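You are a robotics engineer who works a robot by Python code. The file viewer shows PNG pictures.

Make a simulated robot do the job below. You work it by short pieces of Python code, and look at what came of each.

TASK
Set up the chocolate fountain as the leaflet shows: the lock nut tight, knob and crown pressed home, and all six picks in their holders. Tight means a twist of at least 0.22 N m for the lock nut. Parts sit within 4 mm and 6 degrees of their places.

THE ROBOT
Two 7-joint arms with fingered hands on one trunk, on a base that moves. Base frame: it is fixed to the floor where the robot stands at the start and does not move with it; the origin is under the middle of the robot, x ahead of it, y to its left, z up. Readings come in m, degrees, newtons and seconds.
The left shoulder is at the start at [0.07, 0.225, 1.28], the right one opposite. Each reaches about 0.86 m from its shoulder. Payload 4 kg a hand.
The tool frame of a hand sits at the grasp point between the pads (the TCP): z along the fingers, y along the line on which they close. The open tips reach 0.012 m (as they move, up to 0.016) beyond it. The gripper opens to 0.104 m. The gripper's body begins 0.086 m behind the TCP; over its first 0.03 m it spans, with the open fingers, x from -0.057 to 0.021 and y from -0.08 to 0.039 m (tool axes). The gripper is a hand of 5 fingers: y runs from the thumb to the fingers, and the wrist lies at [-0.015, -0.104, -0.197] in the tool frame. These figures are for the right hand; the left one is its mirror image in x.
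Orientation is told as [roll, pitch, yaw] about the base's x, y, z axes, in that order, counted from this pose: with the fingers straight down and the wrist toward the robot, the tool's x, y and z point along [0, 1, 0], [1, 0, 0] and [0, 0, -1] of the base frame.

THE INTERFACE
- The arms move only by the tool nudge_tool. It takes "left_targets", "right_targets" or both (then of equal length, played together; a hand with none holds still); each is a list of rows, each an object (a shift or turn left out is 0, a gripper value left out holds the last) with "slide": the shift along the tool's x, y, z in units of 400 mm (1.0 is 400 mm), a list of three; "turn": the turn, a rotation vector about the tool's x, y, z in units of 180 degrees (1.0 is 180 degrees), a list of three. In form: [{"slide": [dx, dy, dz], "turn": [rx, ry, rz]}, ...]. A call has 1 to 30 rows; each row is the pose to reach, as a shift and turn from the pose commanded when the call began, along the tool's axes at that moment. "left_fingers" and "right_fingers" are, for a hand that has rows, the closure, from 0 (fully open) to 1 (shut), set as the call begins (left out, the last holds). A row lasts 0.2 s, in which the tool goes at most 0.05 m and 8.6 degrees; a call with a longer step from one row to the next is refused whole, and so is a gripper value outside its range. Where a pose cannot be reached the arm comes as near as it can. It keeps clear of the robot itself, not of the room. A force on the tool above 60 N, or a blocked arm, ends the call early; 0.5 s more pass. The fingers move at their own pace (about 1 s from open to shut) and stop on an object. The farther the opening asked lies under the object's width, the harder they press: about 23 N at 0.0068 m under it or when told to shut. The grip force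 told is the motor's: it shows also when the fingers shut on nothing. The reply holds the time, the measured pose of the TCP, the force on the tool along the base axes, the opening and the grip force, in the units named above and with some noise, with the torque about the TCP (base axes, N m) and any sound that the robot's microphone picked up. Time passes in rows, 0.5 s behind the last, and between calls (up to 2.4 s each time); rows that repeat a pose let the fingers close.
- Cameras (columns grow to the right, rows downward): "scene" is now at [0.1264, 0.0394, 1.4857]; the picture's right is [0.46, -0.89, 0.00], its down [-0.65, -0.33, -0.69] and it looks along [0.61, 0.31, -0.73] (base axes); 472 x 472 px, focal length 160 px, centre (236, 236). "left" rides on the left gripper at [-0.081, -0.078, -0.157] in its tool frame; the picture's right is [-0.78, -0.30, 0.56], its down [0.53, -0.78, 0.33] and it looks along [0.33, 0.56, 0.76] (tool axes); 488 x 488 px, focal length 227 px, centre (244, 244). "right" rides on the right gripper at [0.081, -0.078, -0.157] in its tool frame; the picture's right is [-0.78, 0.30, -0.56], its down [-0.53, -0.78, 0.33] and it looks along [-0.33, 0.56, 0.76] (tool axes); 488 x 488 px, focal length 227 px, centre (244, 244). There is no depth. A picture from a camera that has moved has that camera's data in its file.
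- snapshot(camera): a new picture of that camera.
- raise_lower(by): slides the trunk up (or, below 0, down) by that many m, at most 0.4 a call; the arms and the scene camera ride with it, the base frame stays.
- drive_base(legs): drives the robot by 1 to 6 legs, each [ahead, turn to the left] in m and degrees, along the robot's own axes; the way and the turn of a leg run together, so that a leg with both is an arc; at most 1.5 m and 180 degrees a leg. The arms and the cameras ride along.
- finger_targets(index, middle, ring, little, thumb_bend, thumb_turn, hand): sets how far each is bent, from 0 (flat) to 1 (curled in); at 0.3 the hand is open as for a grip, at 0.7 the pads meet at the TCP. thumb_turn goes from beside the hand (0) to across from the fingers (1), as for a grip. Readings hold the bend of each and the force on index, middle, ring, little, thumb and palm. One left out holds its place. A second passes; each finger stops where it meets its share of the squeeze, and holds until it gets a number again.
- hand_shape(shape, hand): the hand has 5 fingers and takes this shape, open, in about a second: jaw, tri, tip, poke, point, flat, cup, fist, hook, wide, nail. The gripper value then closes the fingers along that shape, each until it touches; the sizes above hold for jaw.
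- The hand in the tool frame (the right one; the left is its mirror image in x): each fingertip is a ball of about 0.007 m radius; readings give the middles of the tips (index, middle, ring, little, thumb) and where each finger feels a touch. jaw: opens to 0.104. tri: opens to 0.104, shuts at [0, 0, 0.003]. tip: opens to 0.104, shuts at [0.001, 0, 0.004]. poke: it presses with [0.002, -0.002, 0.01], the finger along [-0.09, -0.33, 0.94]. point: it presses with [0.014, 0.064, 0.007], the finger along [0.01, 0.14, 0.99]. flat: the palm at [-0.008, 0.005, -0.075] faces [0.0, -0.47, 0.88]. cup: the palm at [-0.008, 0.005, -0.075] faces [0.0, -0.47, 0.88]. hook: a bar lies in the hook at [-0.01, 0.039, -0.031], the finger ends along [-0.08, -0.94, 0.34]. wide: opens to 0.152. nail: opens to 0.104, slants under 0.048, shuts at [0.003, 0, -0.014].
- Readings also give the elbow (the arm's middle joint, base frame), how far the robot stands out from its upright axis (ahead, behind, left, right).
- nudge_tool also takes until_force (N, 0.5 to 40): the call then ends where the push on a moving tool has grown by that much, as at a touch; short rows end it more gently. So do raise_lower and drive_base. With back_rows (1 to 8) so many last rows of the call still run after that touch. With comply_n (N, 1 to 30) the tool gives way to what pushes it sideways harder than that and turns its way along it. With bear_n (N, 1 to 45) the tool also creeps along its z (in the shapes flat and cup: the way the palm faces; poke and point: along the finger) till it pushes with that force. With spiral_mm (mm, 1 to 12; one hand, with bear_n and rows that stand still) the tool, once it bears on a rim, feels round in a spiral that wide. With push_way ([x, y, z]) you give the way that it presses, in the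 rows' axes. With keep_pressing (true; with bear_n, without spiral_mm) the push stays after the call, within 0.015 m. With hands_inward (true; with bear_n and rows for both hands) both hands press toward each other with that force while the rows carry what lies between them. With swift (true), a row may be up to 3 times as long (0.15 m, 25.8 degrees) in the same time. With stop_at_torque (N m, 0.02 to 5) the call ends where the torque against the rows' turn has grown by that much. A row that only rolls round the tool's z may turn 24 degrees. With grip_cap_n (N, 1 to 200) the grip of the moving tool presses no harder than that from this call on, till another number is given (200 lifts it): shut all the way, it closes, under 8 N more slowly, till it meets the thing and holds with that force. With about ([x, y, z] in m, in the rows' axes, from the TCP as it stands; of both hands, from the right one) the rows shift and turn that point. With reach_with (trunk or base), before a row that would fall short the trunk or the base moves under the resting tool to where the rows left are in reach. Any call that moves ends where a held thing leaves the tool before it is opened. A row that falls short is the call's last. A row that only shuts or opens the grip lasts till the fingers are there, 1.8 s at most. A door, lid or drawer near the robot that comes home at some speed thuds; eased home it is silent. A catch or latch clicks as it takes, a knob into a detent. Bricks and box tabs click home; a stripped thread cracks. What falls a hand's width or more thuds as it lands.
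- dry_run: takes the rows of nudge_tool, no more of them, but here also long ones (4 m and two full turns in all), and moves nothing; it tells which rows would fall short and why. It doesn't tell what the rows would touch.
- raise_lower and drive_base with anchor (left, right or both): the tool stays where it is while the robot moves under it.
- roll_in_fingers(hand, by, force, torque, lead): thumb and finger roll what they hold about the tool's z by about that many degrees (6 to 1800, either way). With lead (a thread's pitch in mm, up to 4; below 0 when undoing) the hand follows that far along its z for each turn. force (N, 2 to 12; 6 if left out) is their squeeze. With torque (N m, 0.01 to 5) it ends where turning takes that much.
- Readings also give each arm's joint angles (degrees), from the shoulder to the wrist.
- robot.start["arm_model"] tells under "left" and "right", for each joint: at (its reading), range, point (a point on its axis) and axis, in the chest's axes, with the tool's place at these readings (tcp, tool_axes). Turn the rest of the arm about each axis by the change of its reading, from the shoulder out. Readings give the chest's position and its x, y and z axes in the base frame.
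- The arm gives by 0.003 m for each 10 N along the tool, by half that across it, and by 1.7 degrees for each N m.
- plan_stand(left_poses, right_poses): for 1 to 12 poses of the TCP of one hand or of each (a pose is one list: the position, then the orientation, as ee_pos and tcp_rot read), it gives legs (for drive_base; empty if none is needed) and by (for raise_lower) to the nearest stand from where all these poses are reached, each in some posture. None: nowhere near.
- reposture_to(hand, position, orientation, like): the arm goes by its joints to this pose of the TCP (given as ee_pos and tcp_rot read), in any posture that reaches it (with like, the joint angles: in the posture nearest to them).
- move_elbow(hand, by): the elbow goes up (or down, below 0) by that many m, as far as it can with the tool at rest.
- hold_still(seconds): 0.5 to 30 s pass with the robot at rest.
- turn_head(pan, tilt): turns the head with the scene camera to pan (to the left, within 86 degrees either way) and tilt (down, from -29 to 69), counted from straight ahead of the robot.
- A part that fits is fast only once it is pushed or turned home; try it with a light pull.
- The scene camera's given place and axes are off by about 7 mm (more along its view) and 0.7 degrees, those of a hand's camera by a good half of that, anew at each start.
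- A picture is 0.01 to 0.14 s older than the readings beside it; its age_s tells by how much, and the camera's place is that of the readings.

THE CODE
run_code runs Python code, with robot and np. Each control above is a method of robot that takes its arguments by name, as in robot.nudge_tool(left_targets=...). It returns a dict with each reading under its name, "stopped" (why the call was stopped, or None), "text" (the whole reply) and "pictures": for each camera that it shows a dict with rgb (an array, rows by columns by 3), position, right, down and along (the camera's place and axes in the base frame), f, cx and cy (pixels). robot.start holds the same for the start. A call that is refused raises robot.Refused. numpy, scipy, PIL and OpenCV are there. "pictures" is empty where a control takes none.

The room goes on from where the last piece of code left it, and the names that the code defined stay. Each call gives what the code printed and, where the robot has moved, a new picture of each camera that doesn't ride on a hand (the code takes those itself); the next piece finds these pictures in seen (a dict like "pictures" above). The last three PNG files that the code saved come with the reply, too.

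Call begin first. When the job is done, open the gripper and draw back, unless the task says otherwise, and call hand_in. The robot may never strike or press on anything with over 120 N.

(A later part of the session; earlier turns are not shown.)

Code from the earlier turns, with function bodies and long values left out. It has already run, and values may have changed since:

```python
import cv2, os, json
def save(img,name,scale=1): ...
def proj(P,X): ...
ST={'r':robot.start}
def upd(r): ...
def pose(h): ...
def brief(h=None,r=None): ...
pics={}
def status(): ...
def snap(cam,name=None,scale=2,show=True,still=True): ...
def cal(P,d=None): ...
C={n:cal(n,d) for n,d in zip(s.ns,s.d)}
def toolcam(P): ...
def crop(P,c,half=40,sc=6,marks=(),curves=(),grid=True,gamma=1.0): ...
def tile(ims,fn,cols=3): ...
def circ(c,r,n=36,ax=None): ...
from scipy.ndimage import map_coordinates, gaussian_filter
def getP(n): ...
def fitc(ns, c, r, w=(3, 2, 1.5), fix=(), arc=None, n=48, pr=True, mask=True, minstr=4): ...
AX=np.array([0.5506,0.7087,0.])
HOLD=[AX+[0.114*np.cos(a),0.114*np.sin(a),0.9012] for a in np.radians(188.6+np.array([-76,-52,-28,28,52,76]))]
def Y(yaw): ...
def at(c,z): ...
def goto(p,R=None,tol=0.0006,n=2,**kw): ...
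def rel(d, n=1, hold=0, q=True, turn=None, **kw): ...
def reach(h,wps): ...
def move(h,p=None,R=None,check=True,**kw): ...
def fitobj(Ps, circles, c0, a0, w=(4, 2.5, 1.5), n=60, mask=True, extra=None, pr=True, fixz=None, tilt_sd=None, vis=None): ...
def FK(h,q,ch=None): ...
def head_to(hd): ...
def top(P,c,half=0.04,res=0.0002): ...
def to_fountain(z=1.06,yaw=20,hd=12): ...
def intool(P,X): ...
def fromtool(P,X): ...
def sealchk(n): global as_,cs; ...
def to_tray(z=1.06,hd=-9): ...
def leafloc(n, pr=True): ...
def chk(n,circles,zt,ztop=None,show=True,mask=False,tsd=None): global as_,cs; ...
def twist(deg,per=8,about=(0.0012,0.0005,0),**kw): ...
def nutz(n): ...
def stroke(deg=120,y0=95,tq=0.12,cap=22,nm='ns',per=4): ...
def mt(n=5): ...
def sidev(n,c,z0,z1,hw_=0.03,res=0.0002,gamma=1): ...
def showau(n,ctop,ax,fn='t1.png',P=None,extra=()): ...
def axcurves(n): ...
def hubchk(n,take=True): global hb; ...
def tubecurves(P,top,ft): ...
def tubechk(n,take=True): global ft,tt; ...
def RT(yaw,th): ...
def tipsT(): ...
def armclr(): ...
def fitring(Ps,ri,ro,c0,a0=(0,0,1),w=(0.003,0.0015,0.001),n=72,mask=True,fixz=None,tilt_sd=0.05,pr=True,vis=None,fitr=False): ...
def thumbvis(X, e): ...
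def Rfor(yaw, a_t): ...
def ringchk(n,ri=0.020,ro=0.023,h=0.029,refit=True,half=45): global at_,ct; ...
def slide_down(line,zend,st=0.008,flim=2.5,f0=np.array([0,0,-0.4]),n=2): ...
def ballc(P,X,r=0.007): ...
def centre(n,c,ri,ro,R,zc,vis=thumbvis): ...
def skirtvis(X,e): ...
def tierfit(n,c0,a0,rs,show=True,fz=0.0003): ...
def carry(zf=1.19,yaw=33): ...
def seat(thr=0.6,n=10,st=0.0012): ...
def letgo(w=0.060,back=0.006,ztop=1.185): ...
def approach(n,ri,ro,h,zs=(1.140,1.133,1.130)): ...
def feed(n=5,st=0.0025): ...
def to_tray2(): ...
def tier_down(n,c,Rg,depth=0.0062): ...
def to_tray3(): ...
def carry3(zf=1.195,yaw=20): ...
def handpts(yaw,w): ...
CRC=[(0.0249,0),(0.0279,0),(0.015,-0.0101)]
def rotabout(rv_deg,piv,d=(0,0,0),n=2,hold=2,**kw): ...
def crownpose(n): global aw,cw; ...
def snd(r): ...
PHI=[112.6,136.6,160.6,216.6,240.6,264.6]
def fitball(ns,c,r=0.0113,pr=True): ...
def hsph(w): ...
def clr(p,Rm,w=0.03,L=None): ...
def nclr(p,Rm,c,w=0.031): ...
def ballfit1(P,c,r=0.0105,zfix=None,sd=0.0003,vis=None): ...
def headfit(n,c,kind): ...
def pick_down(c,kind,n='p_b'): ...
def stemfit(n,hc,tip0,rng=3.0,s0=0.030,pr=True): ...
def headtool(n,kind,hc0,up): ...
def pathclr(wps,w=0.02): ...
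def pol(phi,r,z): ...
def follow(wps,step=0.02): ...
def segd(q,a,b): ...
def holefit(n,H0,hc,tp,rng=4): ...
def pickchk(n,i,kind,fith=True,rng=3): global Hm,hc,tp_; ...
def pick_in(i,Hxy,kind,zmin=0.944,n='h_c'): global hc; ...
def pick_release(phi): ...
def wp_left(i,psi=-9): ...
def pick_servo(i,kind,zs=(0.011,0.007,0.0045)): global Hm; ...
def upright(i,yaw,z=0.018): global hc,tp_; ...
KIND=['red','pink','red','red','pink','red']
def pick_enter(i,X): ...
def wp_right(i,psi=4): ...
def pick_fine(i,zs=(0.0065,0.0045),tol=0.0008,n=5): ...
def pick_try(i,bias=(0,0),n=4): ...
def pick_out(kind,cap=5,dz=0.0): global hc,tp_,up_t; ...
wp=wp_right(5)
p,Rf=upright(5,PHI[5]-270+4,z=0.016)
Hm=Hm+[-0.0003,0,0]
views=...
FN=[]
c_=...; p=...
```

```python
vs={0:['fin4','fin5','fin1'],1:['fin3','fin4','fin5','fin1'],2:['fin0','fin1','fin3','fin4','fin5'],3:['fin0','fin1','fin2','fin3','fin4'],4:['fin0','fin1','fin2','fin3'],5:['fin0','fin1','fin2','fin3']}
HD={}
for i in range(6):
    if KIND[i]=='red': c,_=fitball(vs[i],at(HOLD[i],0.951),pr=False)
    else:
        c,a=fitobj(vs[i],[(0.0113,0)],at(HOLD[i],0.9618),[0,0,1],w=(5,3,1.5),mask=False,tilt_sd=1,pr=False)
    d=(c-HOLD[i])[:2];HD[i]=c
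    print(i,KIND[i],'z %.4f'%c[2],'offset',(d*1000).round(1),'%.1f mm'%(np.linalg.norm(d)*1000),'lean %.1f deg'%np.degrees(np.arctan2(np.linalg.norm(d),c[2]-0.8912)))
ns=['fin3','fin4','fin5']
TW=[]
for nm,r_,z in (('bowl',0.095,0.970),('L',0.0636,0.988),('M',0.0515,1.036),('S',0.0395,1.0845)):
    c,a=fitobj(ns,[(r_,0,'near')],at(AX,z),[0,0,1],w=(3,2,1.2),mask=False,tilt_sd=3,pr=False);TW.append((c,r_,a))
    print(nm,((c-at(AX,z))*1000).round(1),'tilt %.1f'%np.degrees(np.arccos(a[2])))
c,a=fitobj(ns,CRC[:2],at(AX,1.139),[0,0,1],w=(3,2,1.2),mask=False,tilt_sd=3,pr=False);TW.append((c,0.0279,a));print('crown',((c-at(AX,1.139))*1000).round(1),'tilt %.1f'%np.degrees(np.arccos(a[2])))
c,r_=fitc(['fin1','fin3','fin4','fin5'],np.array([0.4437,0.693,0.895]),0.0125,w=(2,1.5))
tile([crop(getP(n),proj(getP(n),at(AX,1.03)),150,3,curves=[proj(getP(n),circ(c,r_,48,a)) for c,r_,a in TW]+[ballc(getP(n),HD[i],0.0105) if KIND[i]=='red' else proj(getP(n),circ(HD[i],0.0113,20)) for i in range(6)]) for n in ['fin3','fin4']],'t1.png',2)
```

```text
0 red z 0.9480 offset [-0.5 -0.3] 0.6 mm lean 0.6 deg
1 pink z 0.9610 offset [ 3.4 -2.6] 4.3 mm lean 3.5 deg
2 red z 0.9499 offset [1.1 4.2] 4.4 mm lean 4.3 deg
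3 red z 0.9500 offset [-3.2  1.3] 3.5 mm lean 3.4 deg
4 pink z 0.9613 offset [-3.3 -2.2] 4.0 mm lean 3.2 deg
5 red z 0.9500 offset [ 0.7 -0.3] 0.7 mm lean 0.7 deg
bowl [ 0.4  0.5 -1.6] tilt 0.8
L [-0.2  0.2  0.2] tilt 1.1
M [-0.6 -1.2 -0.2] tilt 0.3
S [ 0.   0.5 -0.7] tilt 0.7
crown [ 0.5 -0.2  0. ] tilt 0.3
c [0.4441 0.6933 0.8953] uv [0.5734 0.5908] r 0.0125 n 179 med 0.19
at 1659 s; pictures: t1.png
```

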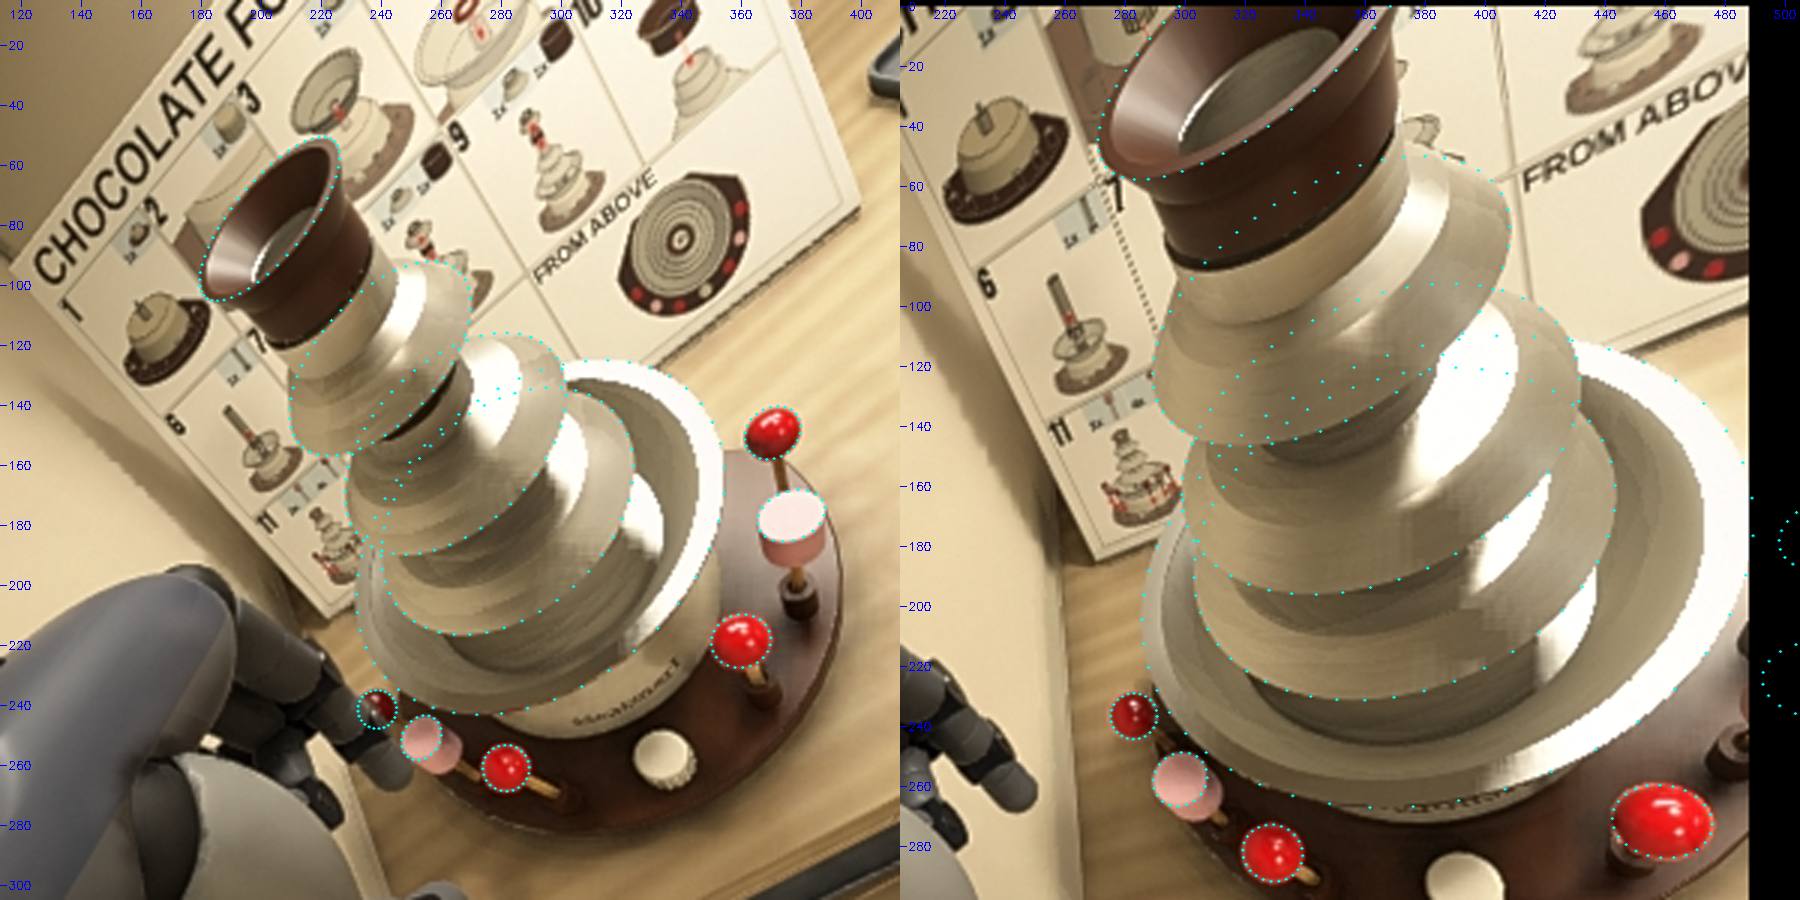

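```python
move('left',pol(136.6,0.13,1.04),Y(32),q=True)
upd(robot.hand_shape(shape='poke',hand='left'))
FT=np.mean([(upd(robot.hold_still(seconds=0.5))['left_fingertips'][0]) for k in range(5)],0);print(FT,ST['r']['left_fingertips'])
HT={'red':0.0105,'pink':0.0}
HZZ={'red':0.9503,'pink':0.9613}
def headw(n,i,c):
    snap('left',n,show=False)
    if KIND[i]=='red':
        Pt=toolcam(pics[n]);qf=proj(Pt,FT)
        c,_=ballfit1(n,c,zfix=HZZ['red'],sd=0.0001,vis=lambda X,e:np.linalg.norm(e-qf,axis=1)>11)
    else:
        Pt=toolcam(pics[n]);qf=proj(Pt,FT);qb=proj(Pt,FT+[0.002,0.007,-0.02])
        c,_=fitobj([n],[(0.0113,0)],c,[0,0,1],w=(4,2.5,1.5),mask=False,fixz=(HZZ['pink'],0.0001),tilt_sd=0.5,pr=False,vis=lambda X,e:segd(e,qf,qb)>11)
    F=fromtool(n,FT)
    print('head-hole',((c-HOLD[i])[:2]*1000).round(1),'finger-head',((F-c-[0,0,HT[KIND[i]]+0.007])*1000).round(1),'ff',ST['r']['left_finger forces'][0],'F',ST['r']['left_mean force'])
    P=getP(n)
    return c,F,crop(P,proj(P,c)+[8,0],32,9,curves=[ballc(P,c,0.0105) if KIND[i]=='red' else proj(P,circ(c,0.0113,24)),ballc(P,F),proj(P,circ(HOLD[i],0.003,10))],gamma=0.7)
i=1;Rf=Y(PHI[i]-90-13)
p=HD[i]+[0,0,HT[KIND[i]]+0.007+0.012]-Rf@FT;print(clr(p,Rf,0.0),clr(p-[0,0,0.012],Rf,0.0))
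goto(p,Rf,step=0.012)
c,F,im=headw('u_a',i,HD[i]);save(im,'t1.png');save(pics['u_a']['rgb'],'t2.png',2)
```

```text
[-0.0025  0.0014  0.0031] [[-0.0025, 0.0014, 0.0031], [0.0093, -0.0029, -0.0469], [0.0246, -0.008, -0.0547], [0.038, -0.008, -0.0609], [-0.0063, -0.0033, -0.041]]
(np.float64(0.0112), 0, np.float64(0.033)) (np.float64(0.0055), 2, np.float64(0.033))
head-hole [ 3.2 -2.5] finger-head [ 0.2 -2.1 13.4] ff 0.0 F [0.28, 0.12, -0.12]
at 1667 s; pictures: scene, t1.png, t2.png
```

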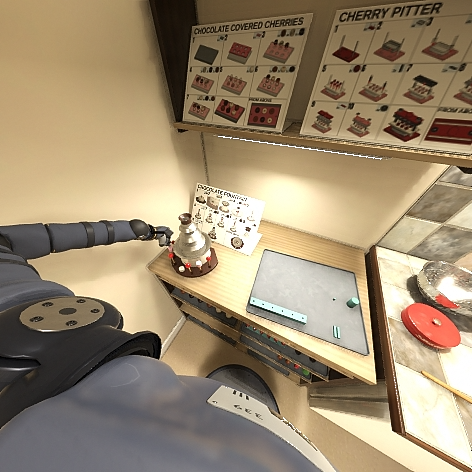

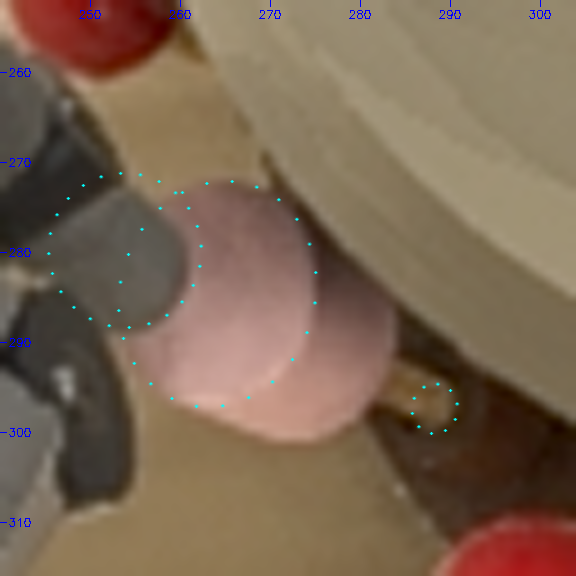

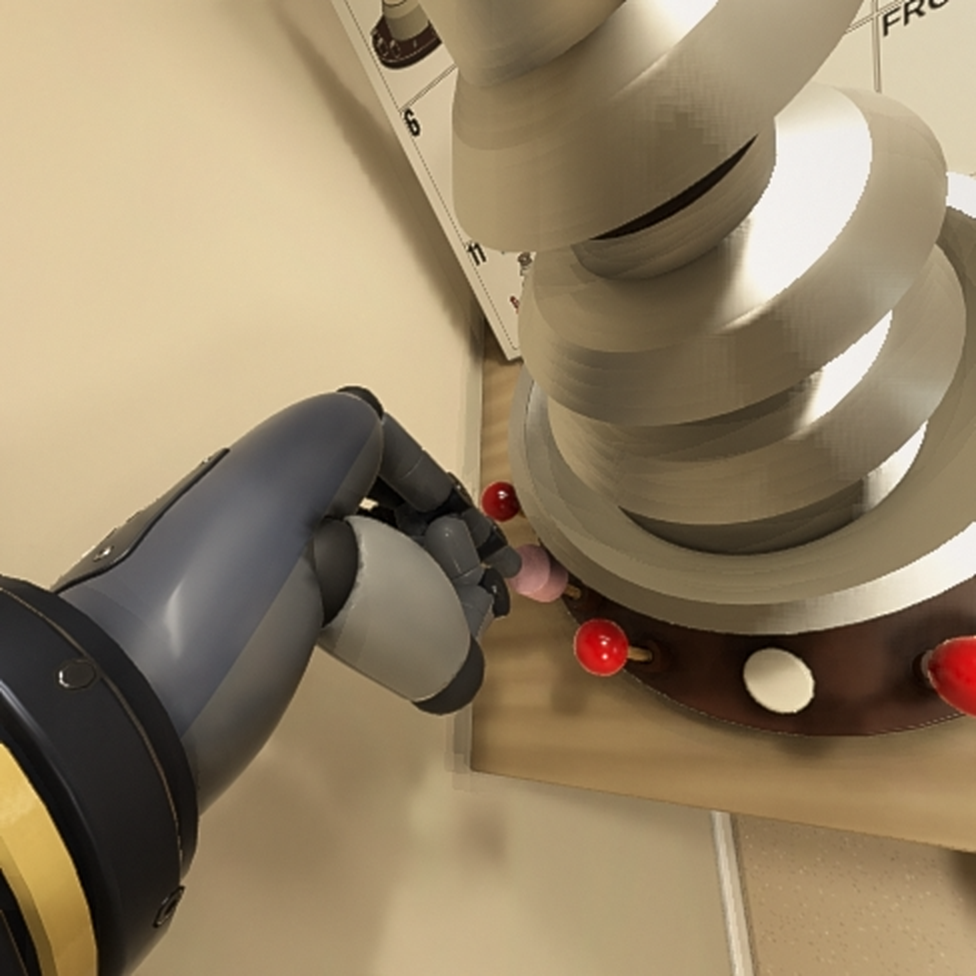

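```python
FT=np.array([-0.0012,0.0012,0.003])
def straighten(i,c,F):
    ims=[];top_=lambda c:c+[0,0,HT[KIND[i]]+0.007]
    for gap in (0.005,0.0022):
        rel((top_(c)+[0,0,gap]-F)*[0.7,0.7,1],2,1);c,F,im=headw('u_b',i,c)
    for k in range(9):
        if ST['r']['left_finger forces'][0]>0.35: break
        rel(np.r_[(c-F)[:2]*0.3,-0.0007],1,1);c,F,im=headw('u_b',i,c)
    ims.append(im)
    for k in range(8):
        d=(HOLD[i]-c)[:2];n_=np.linalg.norm(d)
        if n_<0.0008: break
        ff=ST['r']['left_finger forces'][0]
        rel(np.r_[d/n_*min(n_*0.7,0.0013),np.clip((ff-1.0)*0.0003,-0.0004,0.0004)],1,1);c,F,im=headw('u_b',i,c)
    ims.append(im)
    rel([0,0,0.003],4,0);rel([0,0,0.012],3,2);c,F,im=headw('u_c',i,c);ims.append(im)
    tile(ims,'t1.png',3);HD[i]=c
c,F,im=headw('u_a',1,c);straighten(1,c,F)
```

```text
head-hole [ 3.2 -2.6] finger-head [-0.7 -1.1 13.5] ff 0.1 F [-0.21, 0.23, 0.07]
head-hole [ 3.6 -2.2] finger-head [-0.4 -1.7  3.6] ff 0.1 F [-0.43, 0.08, 0.27]
head-hole [ 2.8 -3.1] finger-head [0.8 0.2 2.5] ff 0.0 F [0.24, -0.24, 0.09]
head-hole [ 2.9 -2.4] finger-head [ 0.7 -0.5  1.8] ff 0.2 F [0.23, -0.01, 0.05]
head-hole [ 2.9 -2.3] finger-head [ 0.7 -0.5  1.8] ff 0.0 F [0.07, 0.12, -0.15]
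head-hole [ 2.5 -5.3] finger-head [-0.5  3.   1. ] ff 2.1 F [0.13, -0.3, 2.48]
head-hole [ 0.5 -8.3] finger-head [2.2 6.7 1.6] ff 3.3 F [0.01, 0.0, 3.22]
head-hole [ 1.  -9.1] finger-head [1.5 9.  1.2] ff 1.0 F [0.08, 0.07, 0.06]
head-hole [  0.6 -10.1] finger-head [ 1.3 11.3  0.8] ff 2.1 F [0.2, -0.04, 1.2]
head-hole [ 1.7 -8.6] finger-head [ 0.2 10.3  2.1] ff 2.4 F [-0.21, -0.59, 2.22]
head-hole [  2.  -10.7] finger-head [-0.6 15.1  1. ] ff 0.0 F [-0.33, -0.02, -0.08]
head-hole [  2.3 -10.4] finger-head [-0.4 14.8  0.6] ff 0.5 F [0.18, 0.15, 0.08]
head-hole [ 1.6 -9.3] finger-head [-0.6 14.9  1.1] ff 1.7 F [0.07, 0.37, 1.96]
head-hole [ 1.1 -7. ] finger-head [-1.3 14.8  1.5] ff 2.1 F [-0.41, -0.19, 1.77]
head-hole [ 2.2 -8.1] finger-head [-1.1 14.9 16.1] ff 0.0 F [0.29, -0.1, 0.1]
at 1687 s; pictures: scene, t1.png
```

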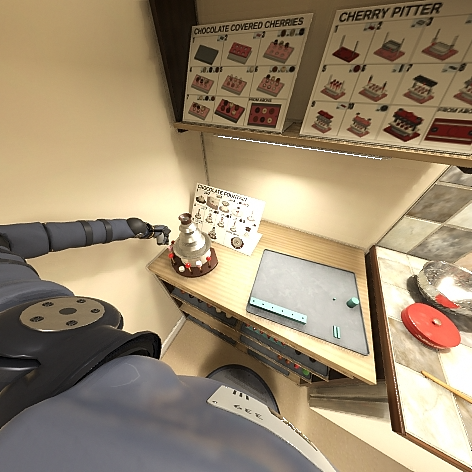

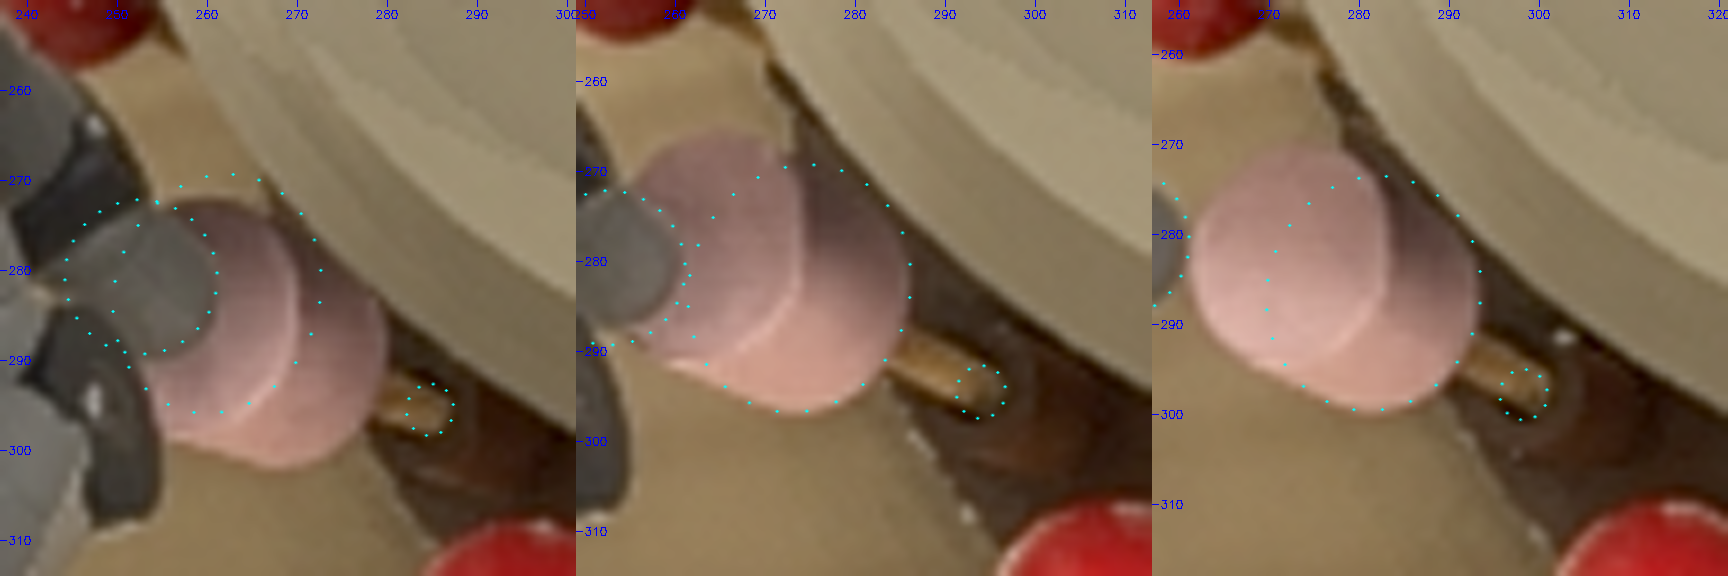

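```python
def pinkfit(ns,i,c0,rng=0.006):
    # whole outline of the pink head: top circle, near half of the bottom circle; leans about the holder
    def score(c):
        a=c-at(HOLD[i],0.891);a/=np.linalg.norm(a);tot=0
        for n in ns:
            P=getP(n);Pt=toolcam(pics[n]);im=P['rgb'].astype(float);qf=proj(Pt,FT);qb=proj(Pt,FT+[0.002,0.007,-0.02])
            dv=P['position']-c;dv-=(dv@a)*a;dv/=np.linalg.norm(dv)
            for h,half in ((0,False),(-0.0205,True)):
                cc=c+h*a;X=circ(cc,0.0113,40,a);q=proj(P,X);qi=proj(P,cc+(X-cc)*0.93);qo=proj(P,cc+(X-cc)*1.07)
                ok=segd(q,qf,qb)>10
                if half: ok&=((X-cc)@dv)>-0.002
                s=lambda q:np.stack([map_coordinates(im[...,k],[q[:,1]-.5,q[:,0]-.5],order=1,mode='nearest') for k in range(3)],-1)
                g=np.sqrt(np.linalg.norm(s(qi)-s(qo),axis=1))[ok]
                if len(g): tot+=g.mean()
        return tot
    c=np.array(c0,float)
    for R_,st in ((rng,0.001),(0.001,0.0002)):
        G=[(score(c+[a,b,0]),a,b) for a in np.arange(-R_,R_+1e-9,st) for b in np.arange(-R_,R_+1e-9,st)];g=max(G);c=c+[g[1],g[2],0]
    return c
def headw(n,i,c,take=True):
    if take: snap('left',n,show=False)
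    Pt=toolcam(pics[n]);qf=proj(Pt,FT)
    if KIND[i]=='red': c,_=ballfit1(n,c,zfix=HZZ['red'],sd=0.0001,vis=lambda X,e:np.linalg.norm(e-qf,axis=1)>11)
    else: c=pinkfit([n],i,at(HOLD[i],HZZ['pink']))
    F=fromtool(n,FT)
    print('head-hole',((c-HOLD[i])[:2]*1000).round(1),'finger-head',((F-c-[0,0,HT[KIND[i]]+0.007])*1000).round(1),'ff',ST['r']['left_finger forces'][0],'F',ST['r']['left_mean force'])
    P=getP(n)
    return c,F,crop(P,proj(P,c)+[8,0],32,9,curves=[ballc(P,c,0.0105) if KIND[i]=='red' else proj(P,circ(c,0.0113,24)),ballc(P,F),proj(P,circ(HOLD[i],0.003,10))],gamma=0.7)
ims=[headw(n,1,None,False)[2] for n in ('u_a','u_b')]
c,F,im=headw('u_c',1,None);tile(ims+[im],'t1.png',3)
```

```text
head-hole [ 3.  -2.2] finger-head [-0.5 -1.5 13.5] ff 0.0 F [0.29, -0.1, 0.1]
head-hole [4.6 3.6] finger-head [-4.7  4.1  1.5] ff 0.0 F [0.29, -0.1, 0.1]
head-hole [5.  1.2] finger-head [-3.8  5.5 16.1] ff 0.0 F [0.13, -0.08, 0.15]
at 1687 s; pictures: scene, t1.png
```

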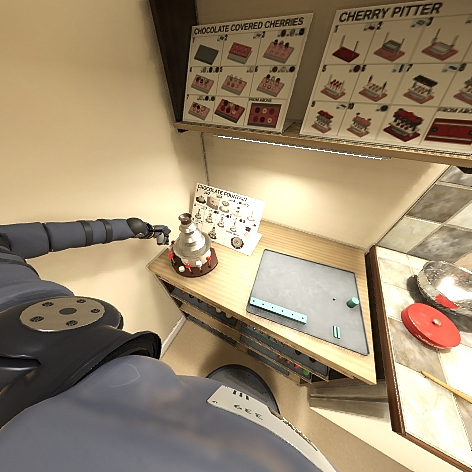

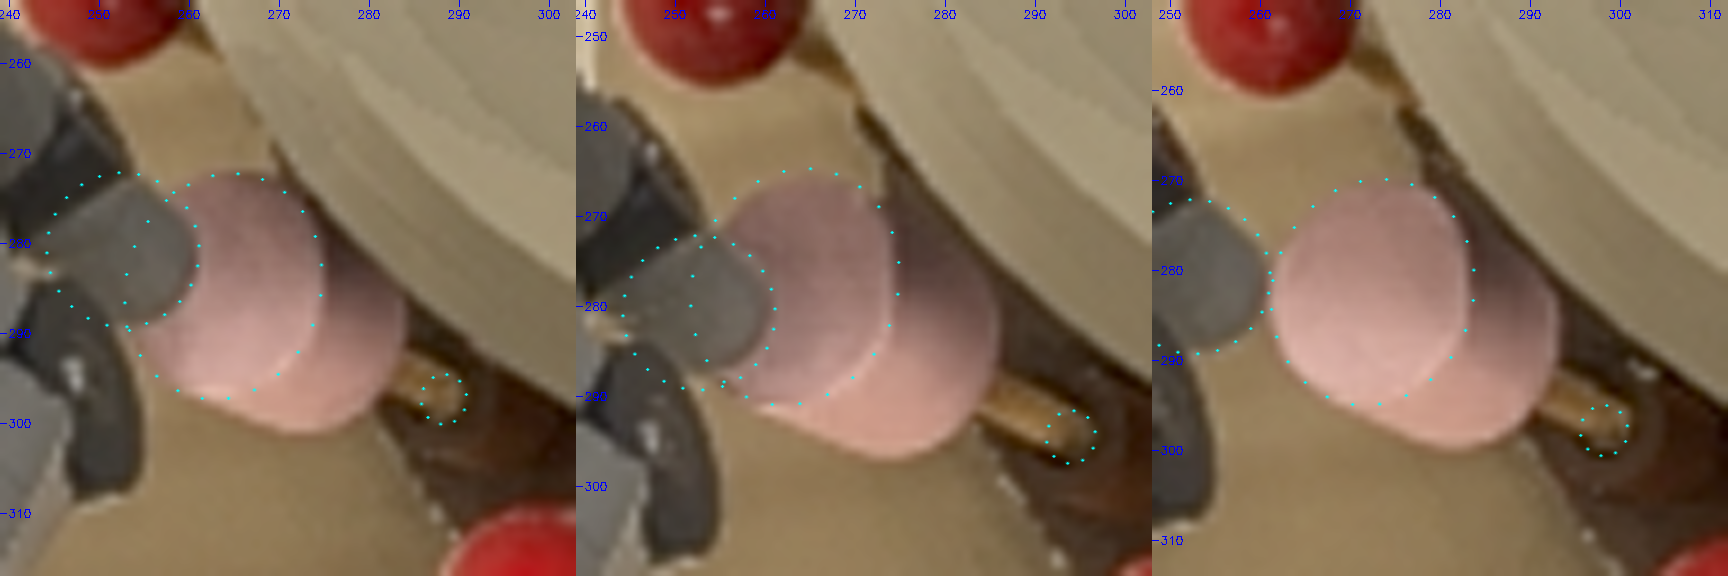

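```python
rel(np.r_[(c-F)[:2],-0.006],3,1);c,F,im=headw('u_a',1,c);straighten(1,c,F)
```

```text
head-hole [4.2 0.8] finger-head [-0.1 -0.1 10.4] ff 0.0 F [-0.17, -0.17, 0.17]
head-hole [5.  2.8] finger-head [-0.6 -1.2  6.5] ff 0.0 F [0.39, -0.4, 0.39]
head-hole [4.6 2.4] finger-head [ 0.2 -0.2  1.9] ff 0.0 F [-0.04, 0.16, 0.0]
head-hole [4.6 1. ] finger-head [ 1.1 -0.2  0.8] ff 0.2 F [0.23, -0.3, 0.2]
head-hole [5.2 1.2] finger-head [ 0.3 -0.7  1.1] ff 2.7 F [-0.62, -0.1, 2.67]
head-hole [4.6 2.8] finger-head [-0.5 -1.5  1.8] ff 2.9 F [0.11, 0.03, 3.13]
head-hole [2.2 3. ] finger-head [1.1 0.1 0.6] ff 1.0 F [-0.05, -0.1, 1.67]
head-hole [5.  3.4] finger-head [-2.6 -3.1  2.2] ff 2.9 F [0.04, 0.11, 2.2]
head-hole [ 0.  -0.6] finger-head [1.2 0.7 0.5] ff 3.1 F [0.51, 0.04, 2.18]
head-hole [ 3.6 -2.4] finger-head [-3.3  3.1 15.4] ff 0.0 F [0.05, -0.16, 0.22]
at 1701 s; pictures: scene, t1.png
```

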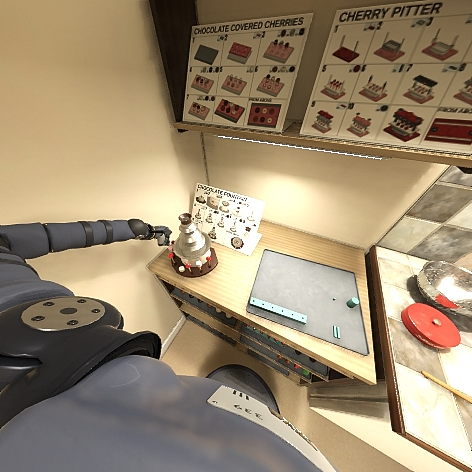

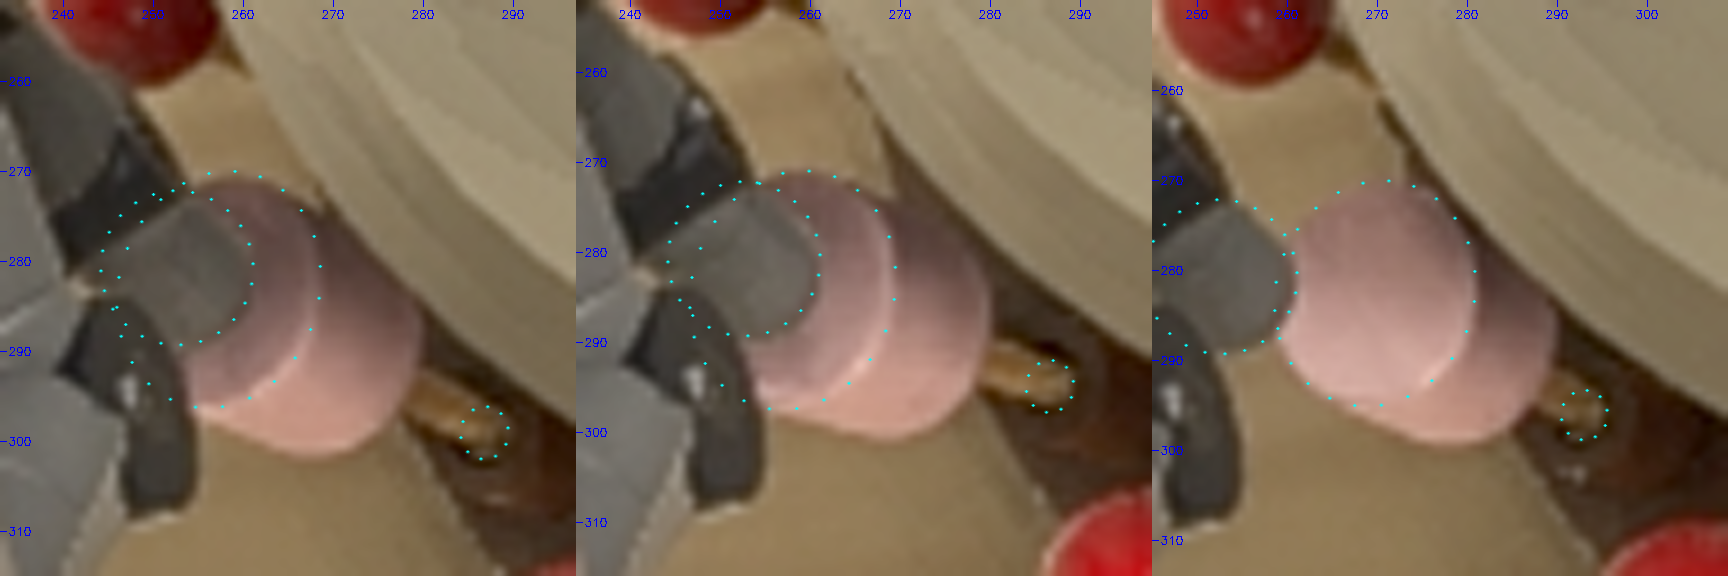

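```python
KN=np.array([0.4440,0.6932,0.8953])
def knobloc(n):
    C.pop(n,None)
    c,_=fitobj([cal(n)],[(0.0125,0)],KN,[0,0,1],w=(3,1.5,1.2),mask=False,fixz=(KN[2],1e-5),tilt_sd=0.01,pr=False,n=48)
    d=KN-c;d[2]=0
    if np.linalg.norm(d)<0.003: C[n]=cal(n,np.r_[d,0,0,0])
    return d
_hw=headw
def headw(n,i,c,take=True):
    if take: snap('left',n,show=False)
    d=knobloc(n);print('k',(d[:2]*1000).round(1),end=' ')
    return _hw(n,i,c,False)
def straighten(i,c,F):
    ims=[];top_=lambda c:c+[0,0,HT[KIND[i]]+0.007]
    ln=(c-HOLD[i])[:2];tgt=HOLD[i][:2]-0.0007*ln/np.linalg.norm(ln)
    for gap in (0.006,0.003):
        rel((top_(c)+[0,0,gap]-F)*[0.7,0.7,1],2,1);c,F,im=headw('u_b',i,c)
    for k in range(9):
        if ST['r']['left_finger forces'][0]>0.35: break
        rel(np.r_[(c-F)[:2]*0.3,-0.0007],1,1);c,F,im=headw('u_b',i,c)
    ims.append(im)
    for k in range(12):
        d=tgt-c[:2];n_=np.linalg.norm(d);ff=ST['r']['left_finger forces'][0]
        if n_<0.0007 and ff>0.2: break
        rel(np.r_[d/n_*min(n_*0.5,0.0011),np.clip((ff-1.5)*0.0002,-0.0003,0.0003)],1,1);c,F,im=headw('u_b',i,c)
    ims.append(im)
    upd(robot.raise_lower(by=0.012));c,F,im=headw('u_c',i,c);ims.append(im)
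    tile(ims,'t1.png',3);HD[i]=c;return c,F
c,F,im=headw('u_a',1,c);c,F=straighten(1,c,F)
```

```text
k [ 0.1 -0.2] head-hole [ 3.6 -2.6] finger-head [-3.2  3.1 15.3] ff 0.1 F [0.26, 0.53, 0.25]
k [ 0.1 -0.1] head-hole [ 3.  -2.8] finger-head [-0.4  0.6  5.5] ff 0.0 F [0.0, 0.08, 0.14]
k [ 0.5 -0.1] head-hole [ 3.  -2.6] finger-head [ 0.1 -0.3  3.4] ff 0.1 F [0.29, 0.35, -0.23]
k [ 0.5 -0. ] head-hole [ 3.  -2.6] finger-head [ 0.  -0.3  3.5] ff 0.0 F [0.41, 0.01, -0.12]
k [-0.7 -0.1] head-hole [ 2.6 -2.8] finger-head [0.5 0.1 1.3] ff 0.1 F [-0.15, 0.23, 0.37]
k [0.1 0.1] head-hole [ 2.6 -2.8] finger-head [ 0.6 -0.2  1.8] ff 1.2 F [0.34, -0.16, 1.74]
k [ 1.1 -0. ] head-hole [ 3.8 -3.6] finger-head [-1.6  2.   0.8] ff 0.0 F [0.45, -0.07, 0.44]
k [ 0.7 -0.2] head-hole [ 4.  -1.2] finger-head [-2.6 -0.3  2.4] ff 2.8 F [0.48, -0.41, 2.5]
k [-0.5 -0.2] head-hole [ 2.6 -1.6] finger-head [-2.6 -0.1  2.6] ff 2.7 F [0.13, 0.13, 2.36]
k [-0.6 -0.2] head-hole [ 1.2 -3.2] finger-head [-1.7  2.3  0.3] ff 1.4 F [-0.33, -0.03, 1.2]
k [-0.3 -0.9] head-hole [ 0.4 -1.6] finger-head [-0.9  1.8  1.8] ff 0.6 F [-0.1, 0.07, 1.82]
k [-0.5 -0.4] head-hole [ 5.2 -1.4] finger-head [-6.1  2.5  1.3] ff 0.8 F [-0.11, -0.4, 0.3]
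k [-0.2  0.1] head-hole [5.2 0.4] finger-head [-7.5  0.5  1.6] ff 3.4 F [-0.49, 0.11, 3.14]
k [ 0.3 -0.1] head-hole [ 3.4 -1.8] finger-head [-5.7  3.1  0.8] ff 1.3 F [-0.13, -0.03, -0.23]
k [-0.3 -0.2] head-hole [3.2 1. ] finger-head [-6.6  1.7  2.1] ff 0.2 F [-0.16, -0.14, 0.15]
k [0.2 0.3] head-hole [ 2.6 -0.4] finger-head [-6.9  2.3  1.8] ff 2.7 F [-0.09, 0.11, 2.18]
k [ 1.2 -1. ] head-hole [2.  0.2] finger-head [-6.5  2.4  1.3] ff 2.6 F [-0.17, -0.12, 2.89]
k [-0.3 -0. ] head-hole [-0.8 -0.6] finger-head [-5.8  2.9  0.7] ff 0.0 F [-0.31, -0.52, 0.98]
k [ 0.2 -0.2] head-hole [ 1.4 -0.8] finger-head [-7.6  3.  12.4] ff 0.1 F [0.0, -0.33, 0.13]
at 1725 s; pictures: scene, t1.png
```

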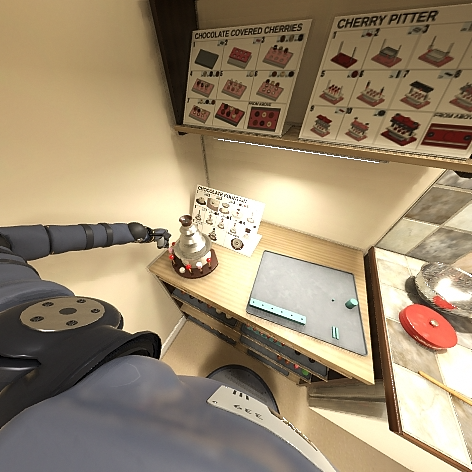

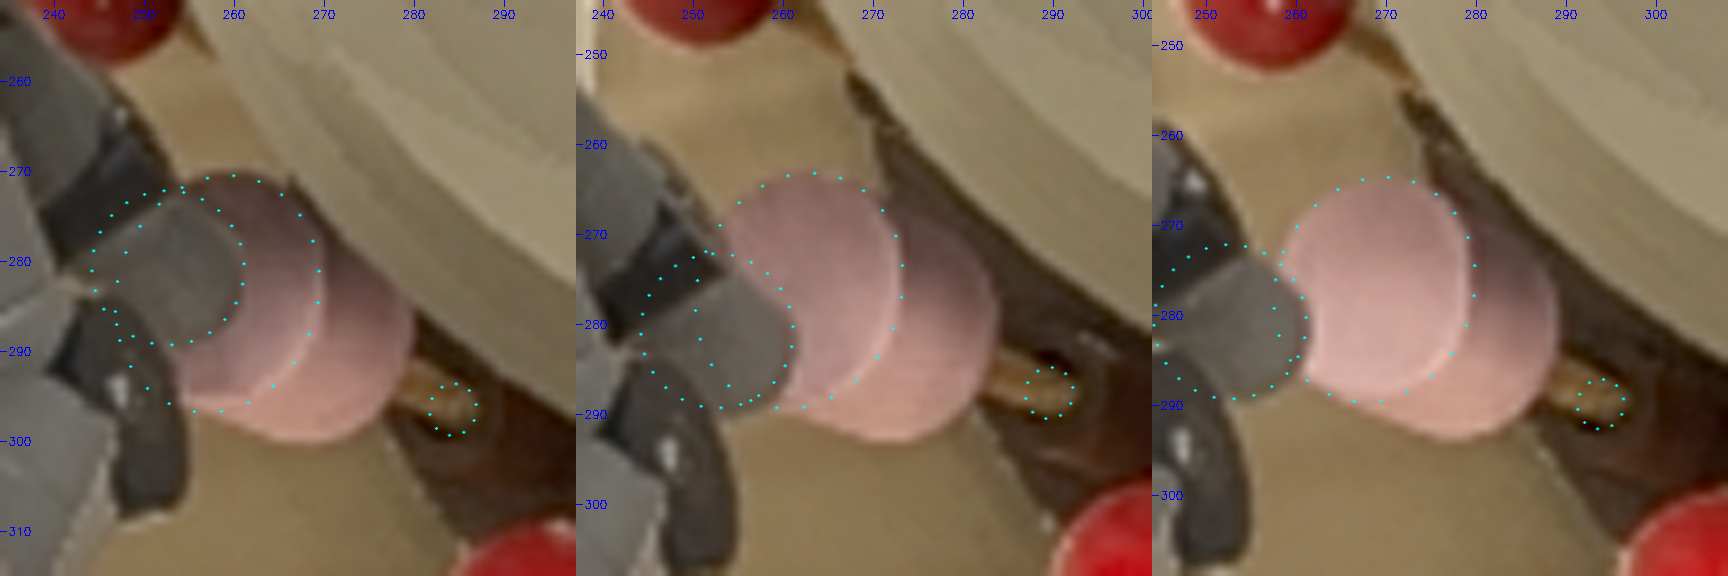

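```python
import inspect
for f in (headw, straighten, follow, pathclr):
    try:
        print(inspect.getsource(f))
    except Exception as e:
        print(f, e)
print(pose())
print(HD, HOLD, KIND, HT, FT)
```

```text
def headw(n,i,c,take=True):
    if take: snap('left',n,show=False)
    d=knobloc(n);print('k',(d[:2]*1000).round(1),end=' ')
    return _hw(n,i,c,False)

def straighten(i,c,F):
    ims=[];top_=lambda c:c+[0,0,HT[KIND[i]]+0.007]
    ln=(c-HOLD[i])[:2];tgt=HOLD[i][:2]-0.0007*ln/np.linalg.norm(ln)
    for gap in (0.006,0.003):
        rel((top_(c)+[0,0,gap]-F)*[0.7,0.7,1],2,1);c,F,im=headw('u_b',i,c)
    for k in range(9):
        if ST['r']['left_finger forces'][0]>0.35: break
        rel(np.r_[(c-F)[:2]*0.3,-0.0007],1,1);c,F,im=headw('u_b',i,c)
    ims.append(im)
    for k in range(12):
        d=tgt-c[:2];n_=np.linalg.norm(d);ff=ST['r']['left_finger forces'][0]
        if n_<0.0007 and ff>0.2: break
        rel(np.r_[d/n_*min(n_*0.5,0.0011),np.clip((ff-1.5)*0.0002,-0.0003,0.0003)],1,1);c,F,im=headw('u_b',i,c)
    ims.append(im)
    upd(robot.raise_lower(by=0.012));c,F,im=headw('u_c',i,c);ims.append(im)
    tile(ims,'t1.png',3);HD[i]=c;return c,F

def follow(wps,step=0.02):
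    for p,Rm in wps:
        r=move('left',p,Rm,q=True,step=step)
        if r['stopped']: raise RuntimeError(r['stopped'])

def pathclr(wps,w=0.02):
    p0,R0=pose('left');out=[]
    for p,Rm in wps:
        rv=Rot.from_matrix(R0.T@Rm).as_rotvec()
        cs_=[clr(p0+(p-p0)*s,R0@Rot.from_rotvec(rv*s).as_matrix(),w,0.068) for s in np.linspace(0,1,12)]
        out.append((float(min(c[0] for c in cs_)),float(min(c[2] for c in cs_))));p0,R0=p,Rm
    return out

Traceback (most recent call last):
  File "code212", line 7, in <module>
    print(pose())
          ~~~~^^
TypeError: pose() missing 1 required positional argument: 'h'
at 1725 s; pictures: none, as the robot has not moved
```

```python
print(pose('left'))
print(HD, HOLD, KIND, HT, FT)
snap('left','now')
```

```text
(array([0.4599, 0.7901, 0.9839]), array([[-0.5577,  0.83  , -0.0019],
       [ 0.83  ,  0.5577, -0.0034],
       [-0.0017, -0.0035, -1.    ]]))
{0: array([0.5062, 0.8137, 0.948 ]), 1: array([0.4692, 0.7862, 0.9613]), 2: array([0.4442, 0.7508, 0.9499]), 3: array([0.4559, 0.6421, 0.95  ]), 4: array([0.4914, 0.6071, 0.9613]), 5: array([0.5406, 0.5949, 0.95  ])} [array([0.5068, 0.8139, 0.9012]), array([0.4678, 0.787 , 0.9012]), array([0.4431, 0.7466, 0.9012]), array([0.4591, 0.6407, 0.9012]), array([0.4946, 0.6094, 0.9012]), array([0.5399, 0.5952, 0.9012])] ['red', 'pink', 'red', 'red', 'pink', 'red'] {'red': 0.0105, 'pink': 0.0} [-0.0012  0.0012  0.003 ]
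at 1725 s; pictures: scene, now.png
```

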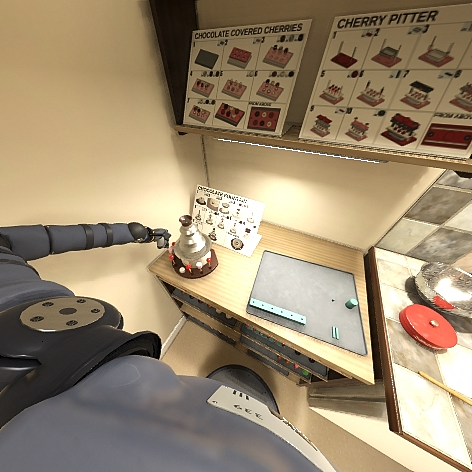

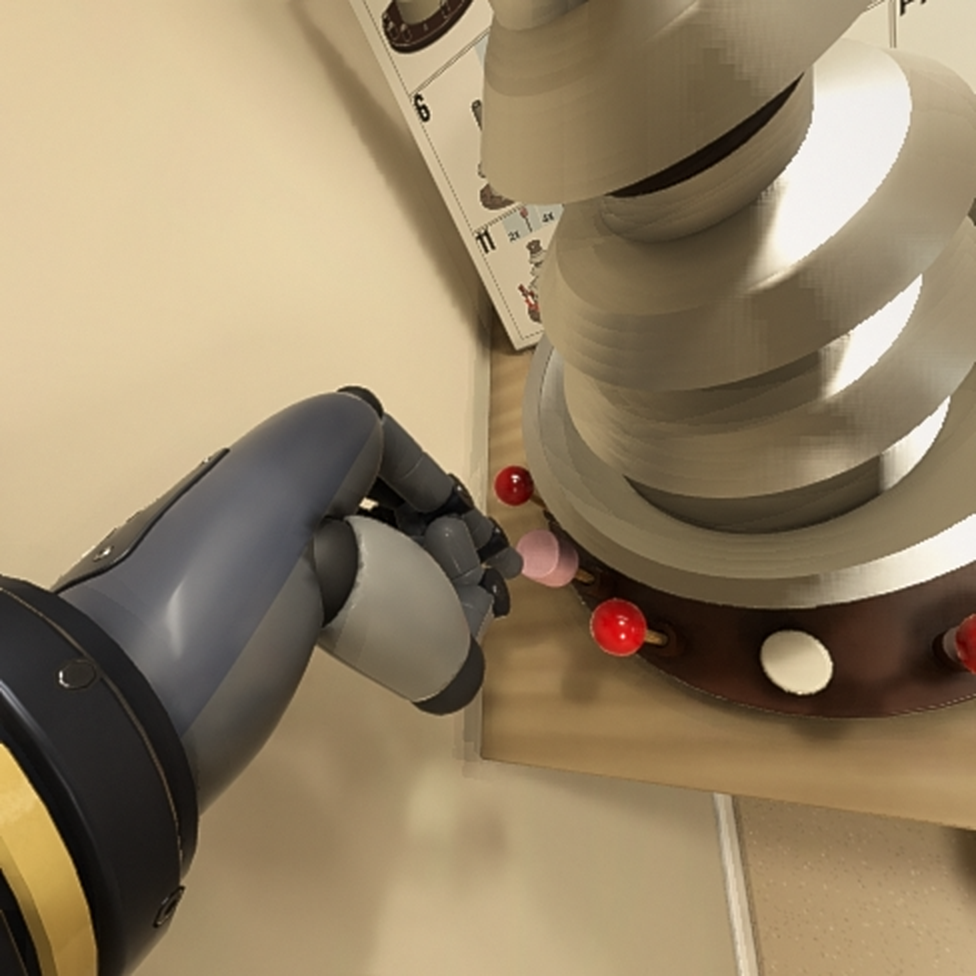

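```python
i=2;Rf=Y(PHI[i]-90-13)
p,Rm=pose('left')
tg=HD[i]+[0,0,HT[KIND[i]]+0.007+0.012]-Rf@FT
wps=[(np.r_[p[:2],1.0],Rm),(np.r_[tg[:2],1.0],Rf),(tg,Rf)]
print(pathclr(wps,0.01))
print(tg,ST['r'].get('chest'))
follow(wps[:2],0.012)
goto(tg,Rf,step=0.008)
brief('left')
c,F,im=headw('u_a',i,HD[i]);tile([im],'t1.png',1)
snap('left','now')
```

```text
[(0.0176, 0.026), (0.0192, 0.026), (0.0113, 0.065)]
[0.4426 0.7504 0.9824] None
left t 1729.3 p [0.4403, 0.7515, 0.9809] rot [0.2, 0.0, 57.7] F [-0.2, -0.8, 0.1] T [0.0, -0.02, -0.02] w 0.0001 g 0.0 ff [0.0, 0.0, 0.0, 0.1, 0.0, 0.0] stop None
k [ 0.3 -0.7] head-hole [0.7 3.7] finger-head [-1.7  0.4 10.4] ff 0.1 F [0.18, 0.16, -0.19]
at 1730 s; pictures: scene, t1.png, now.png
```

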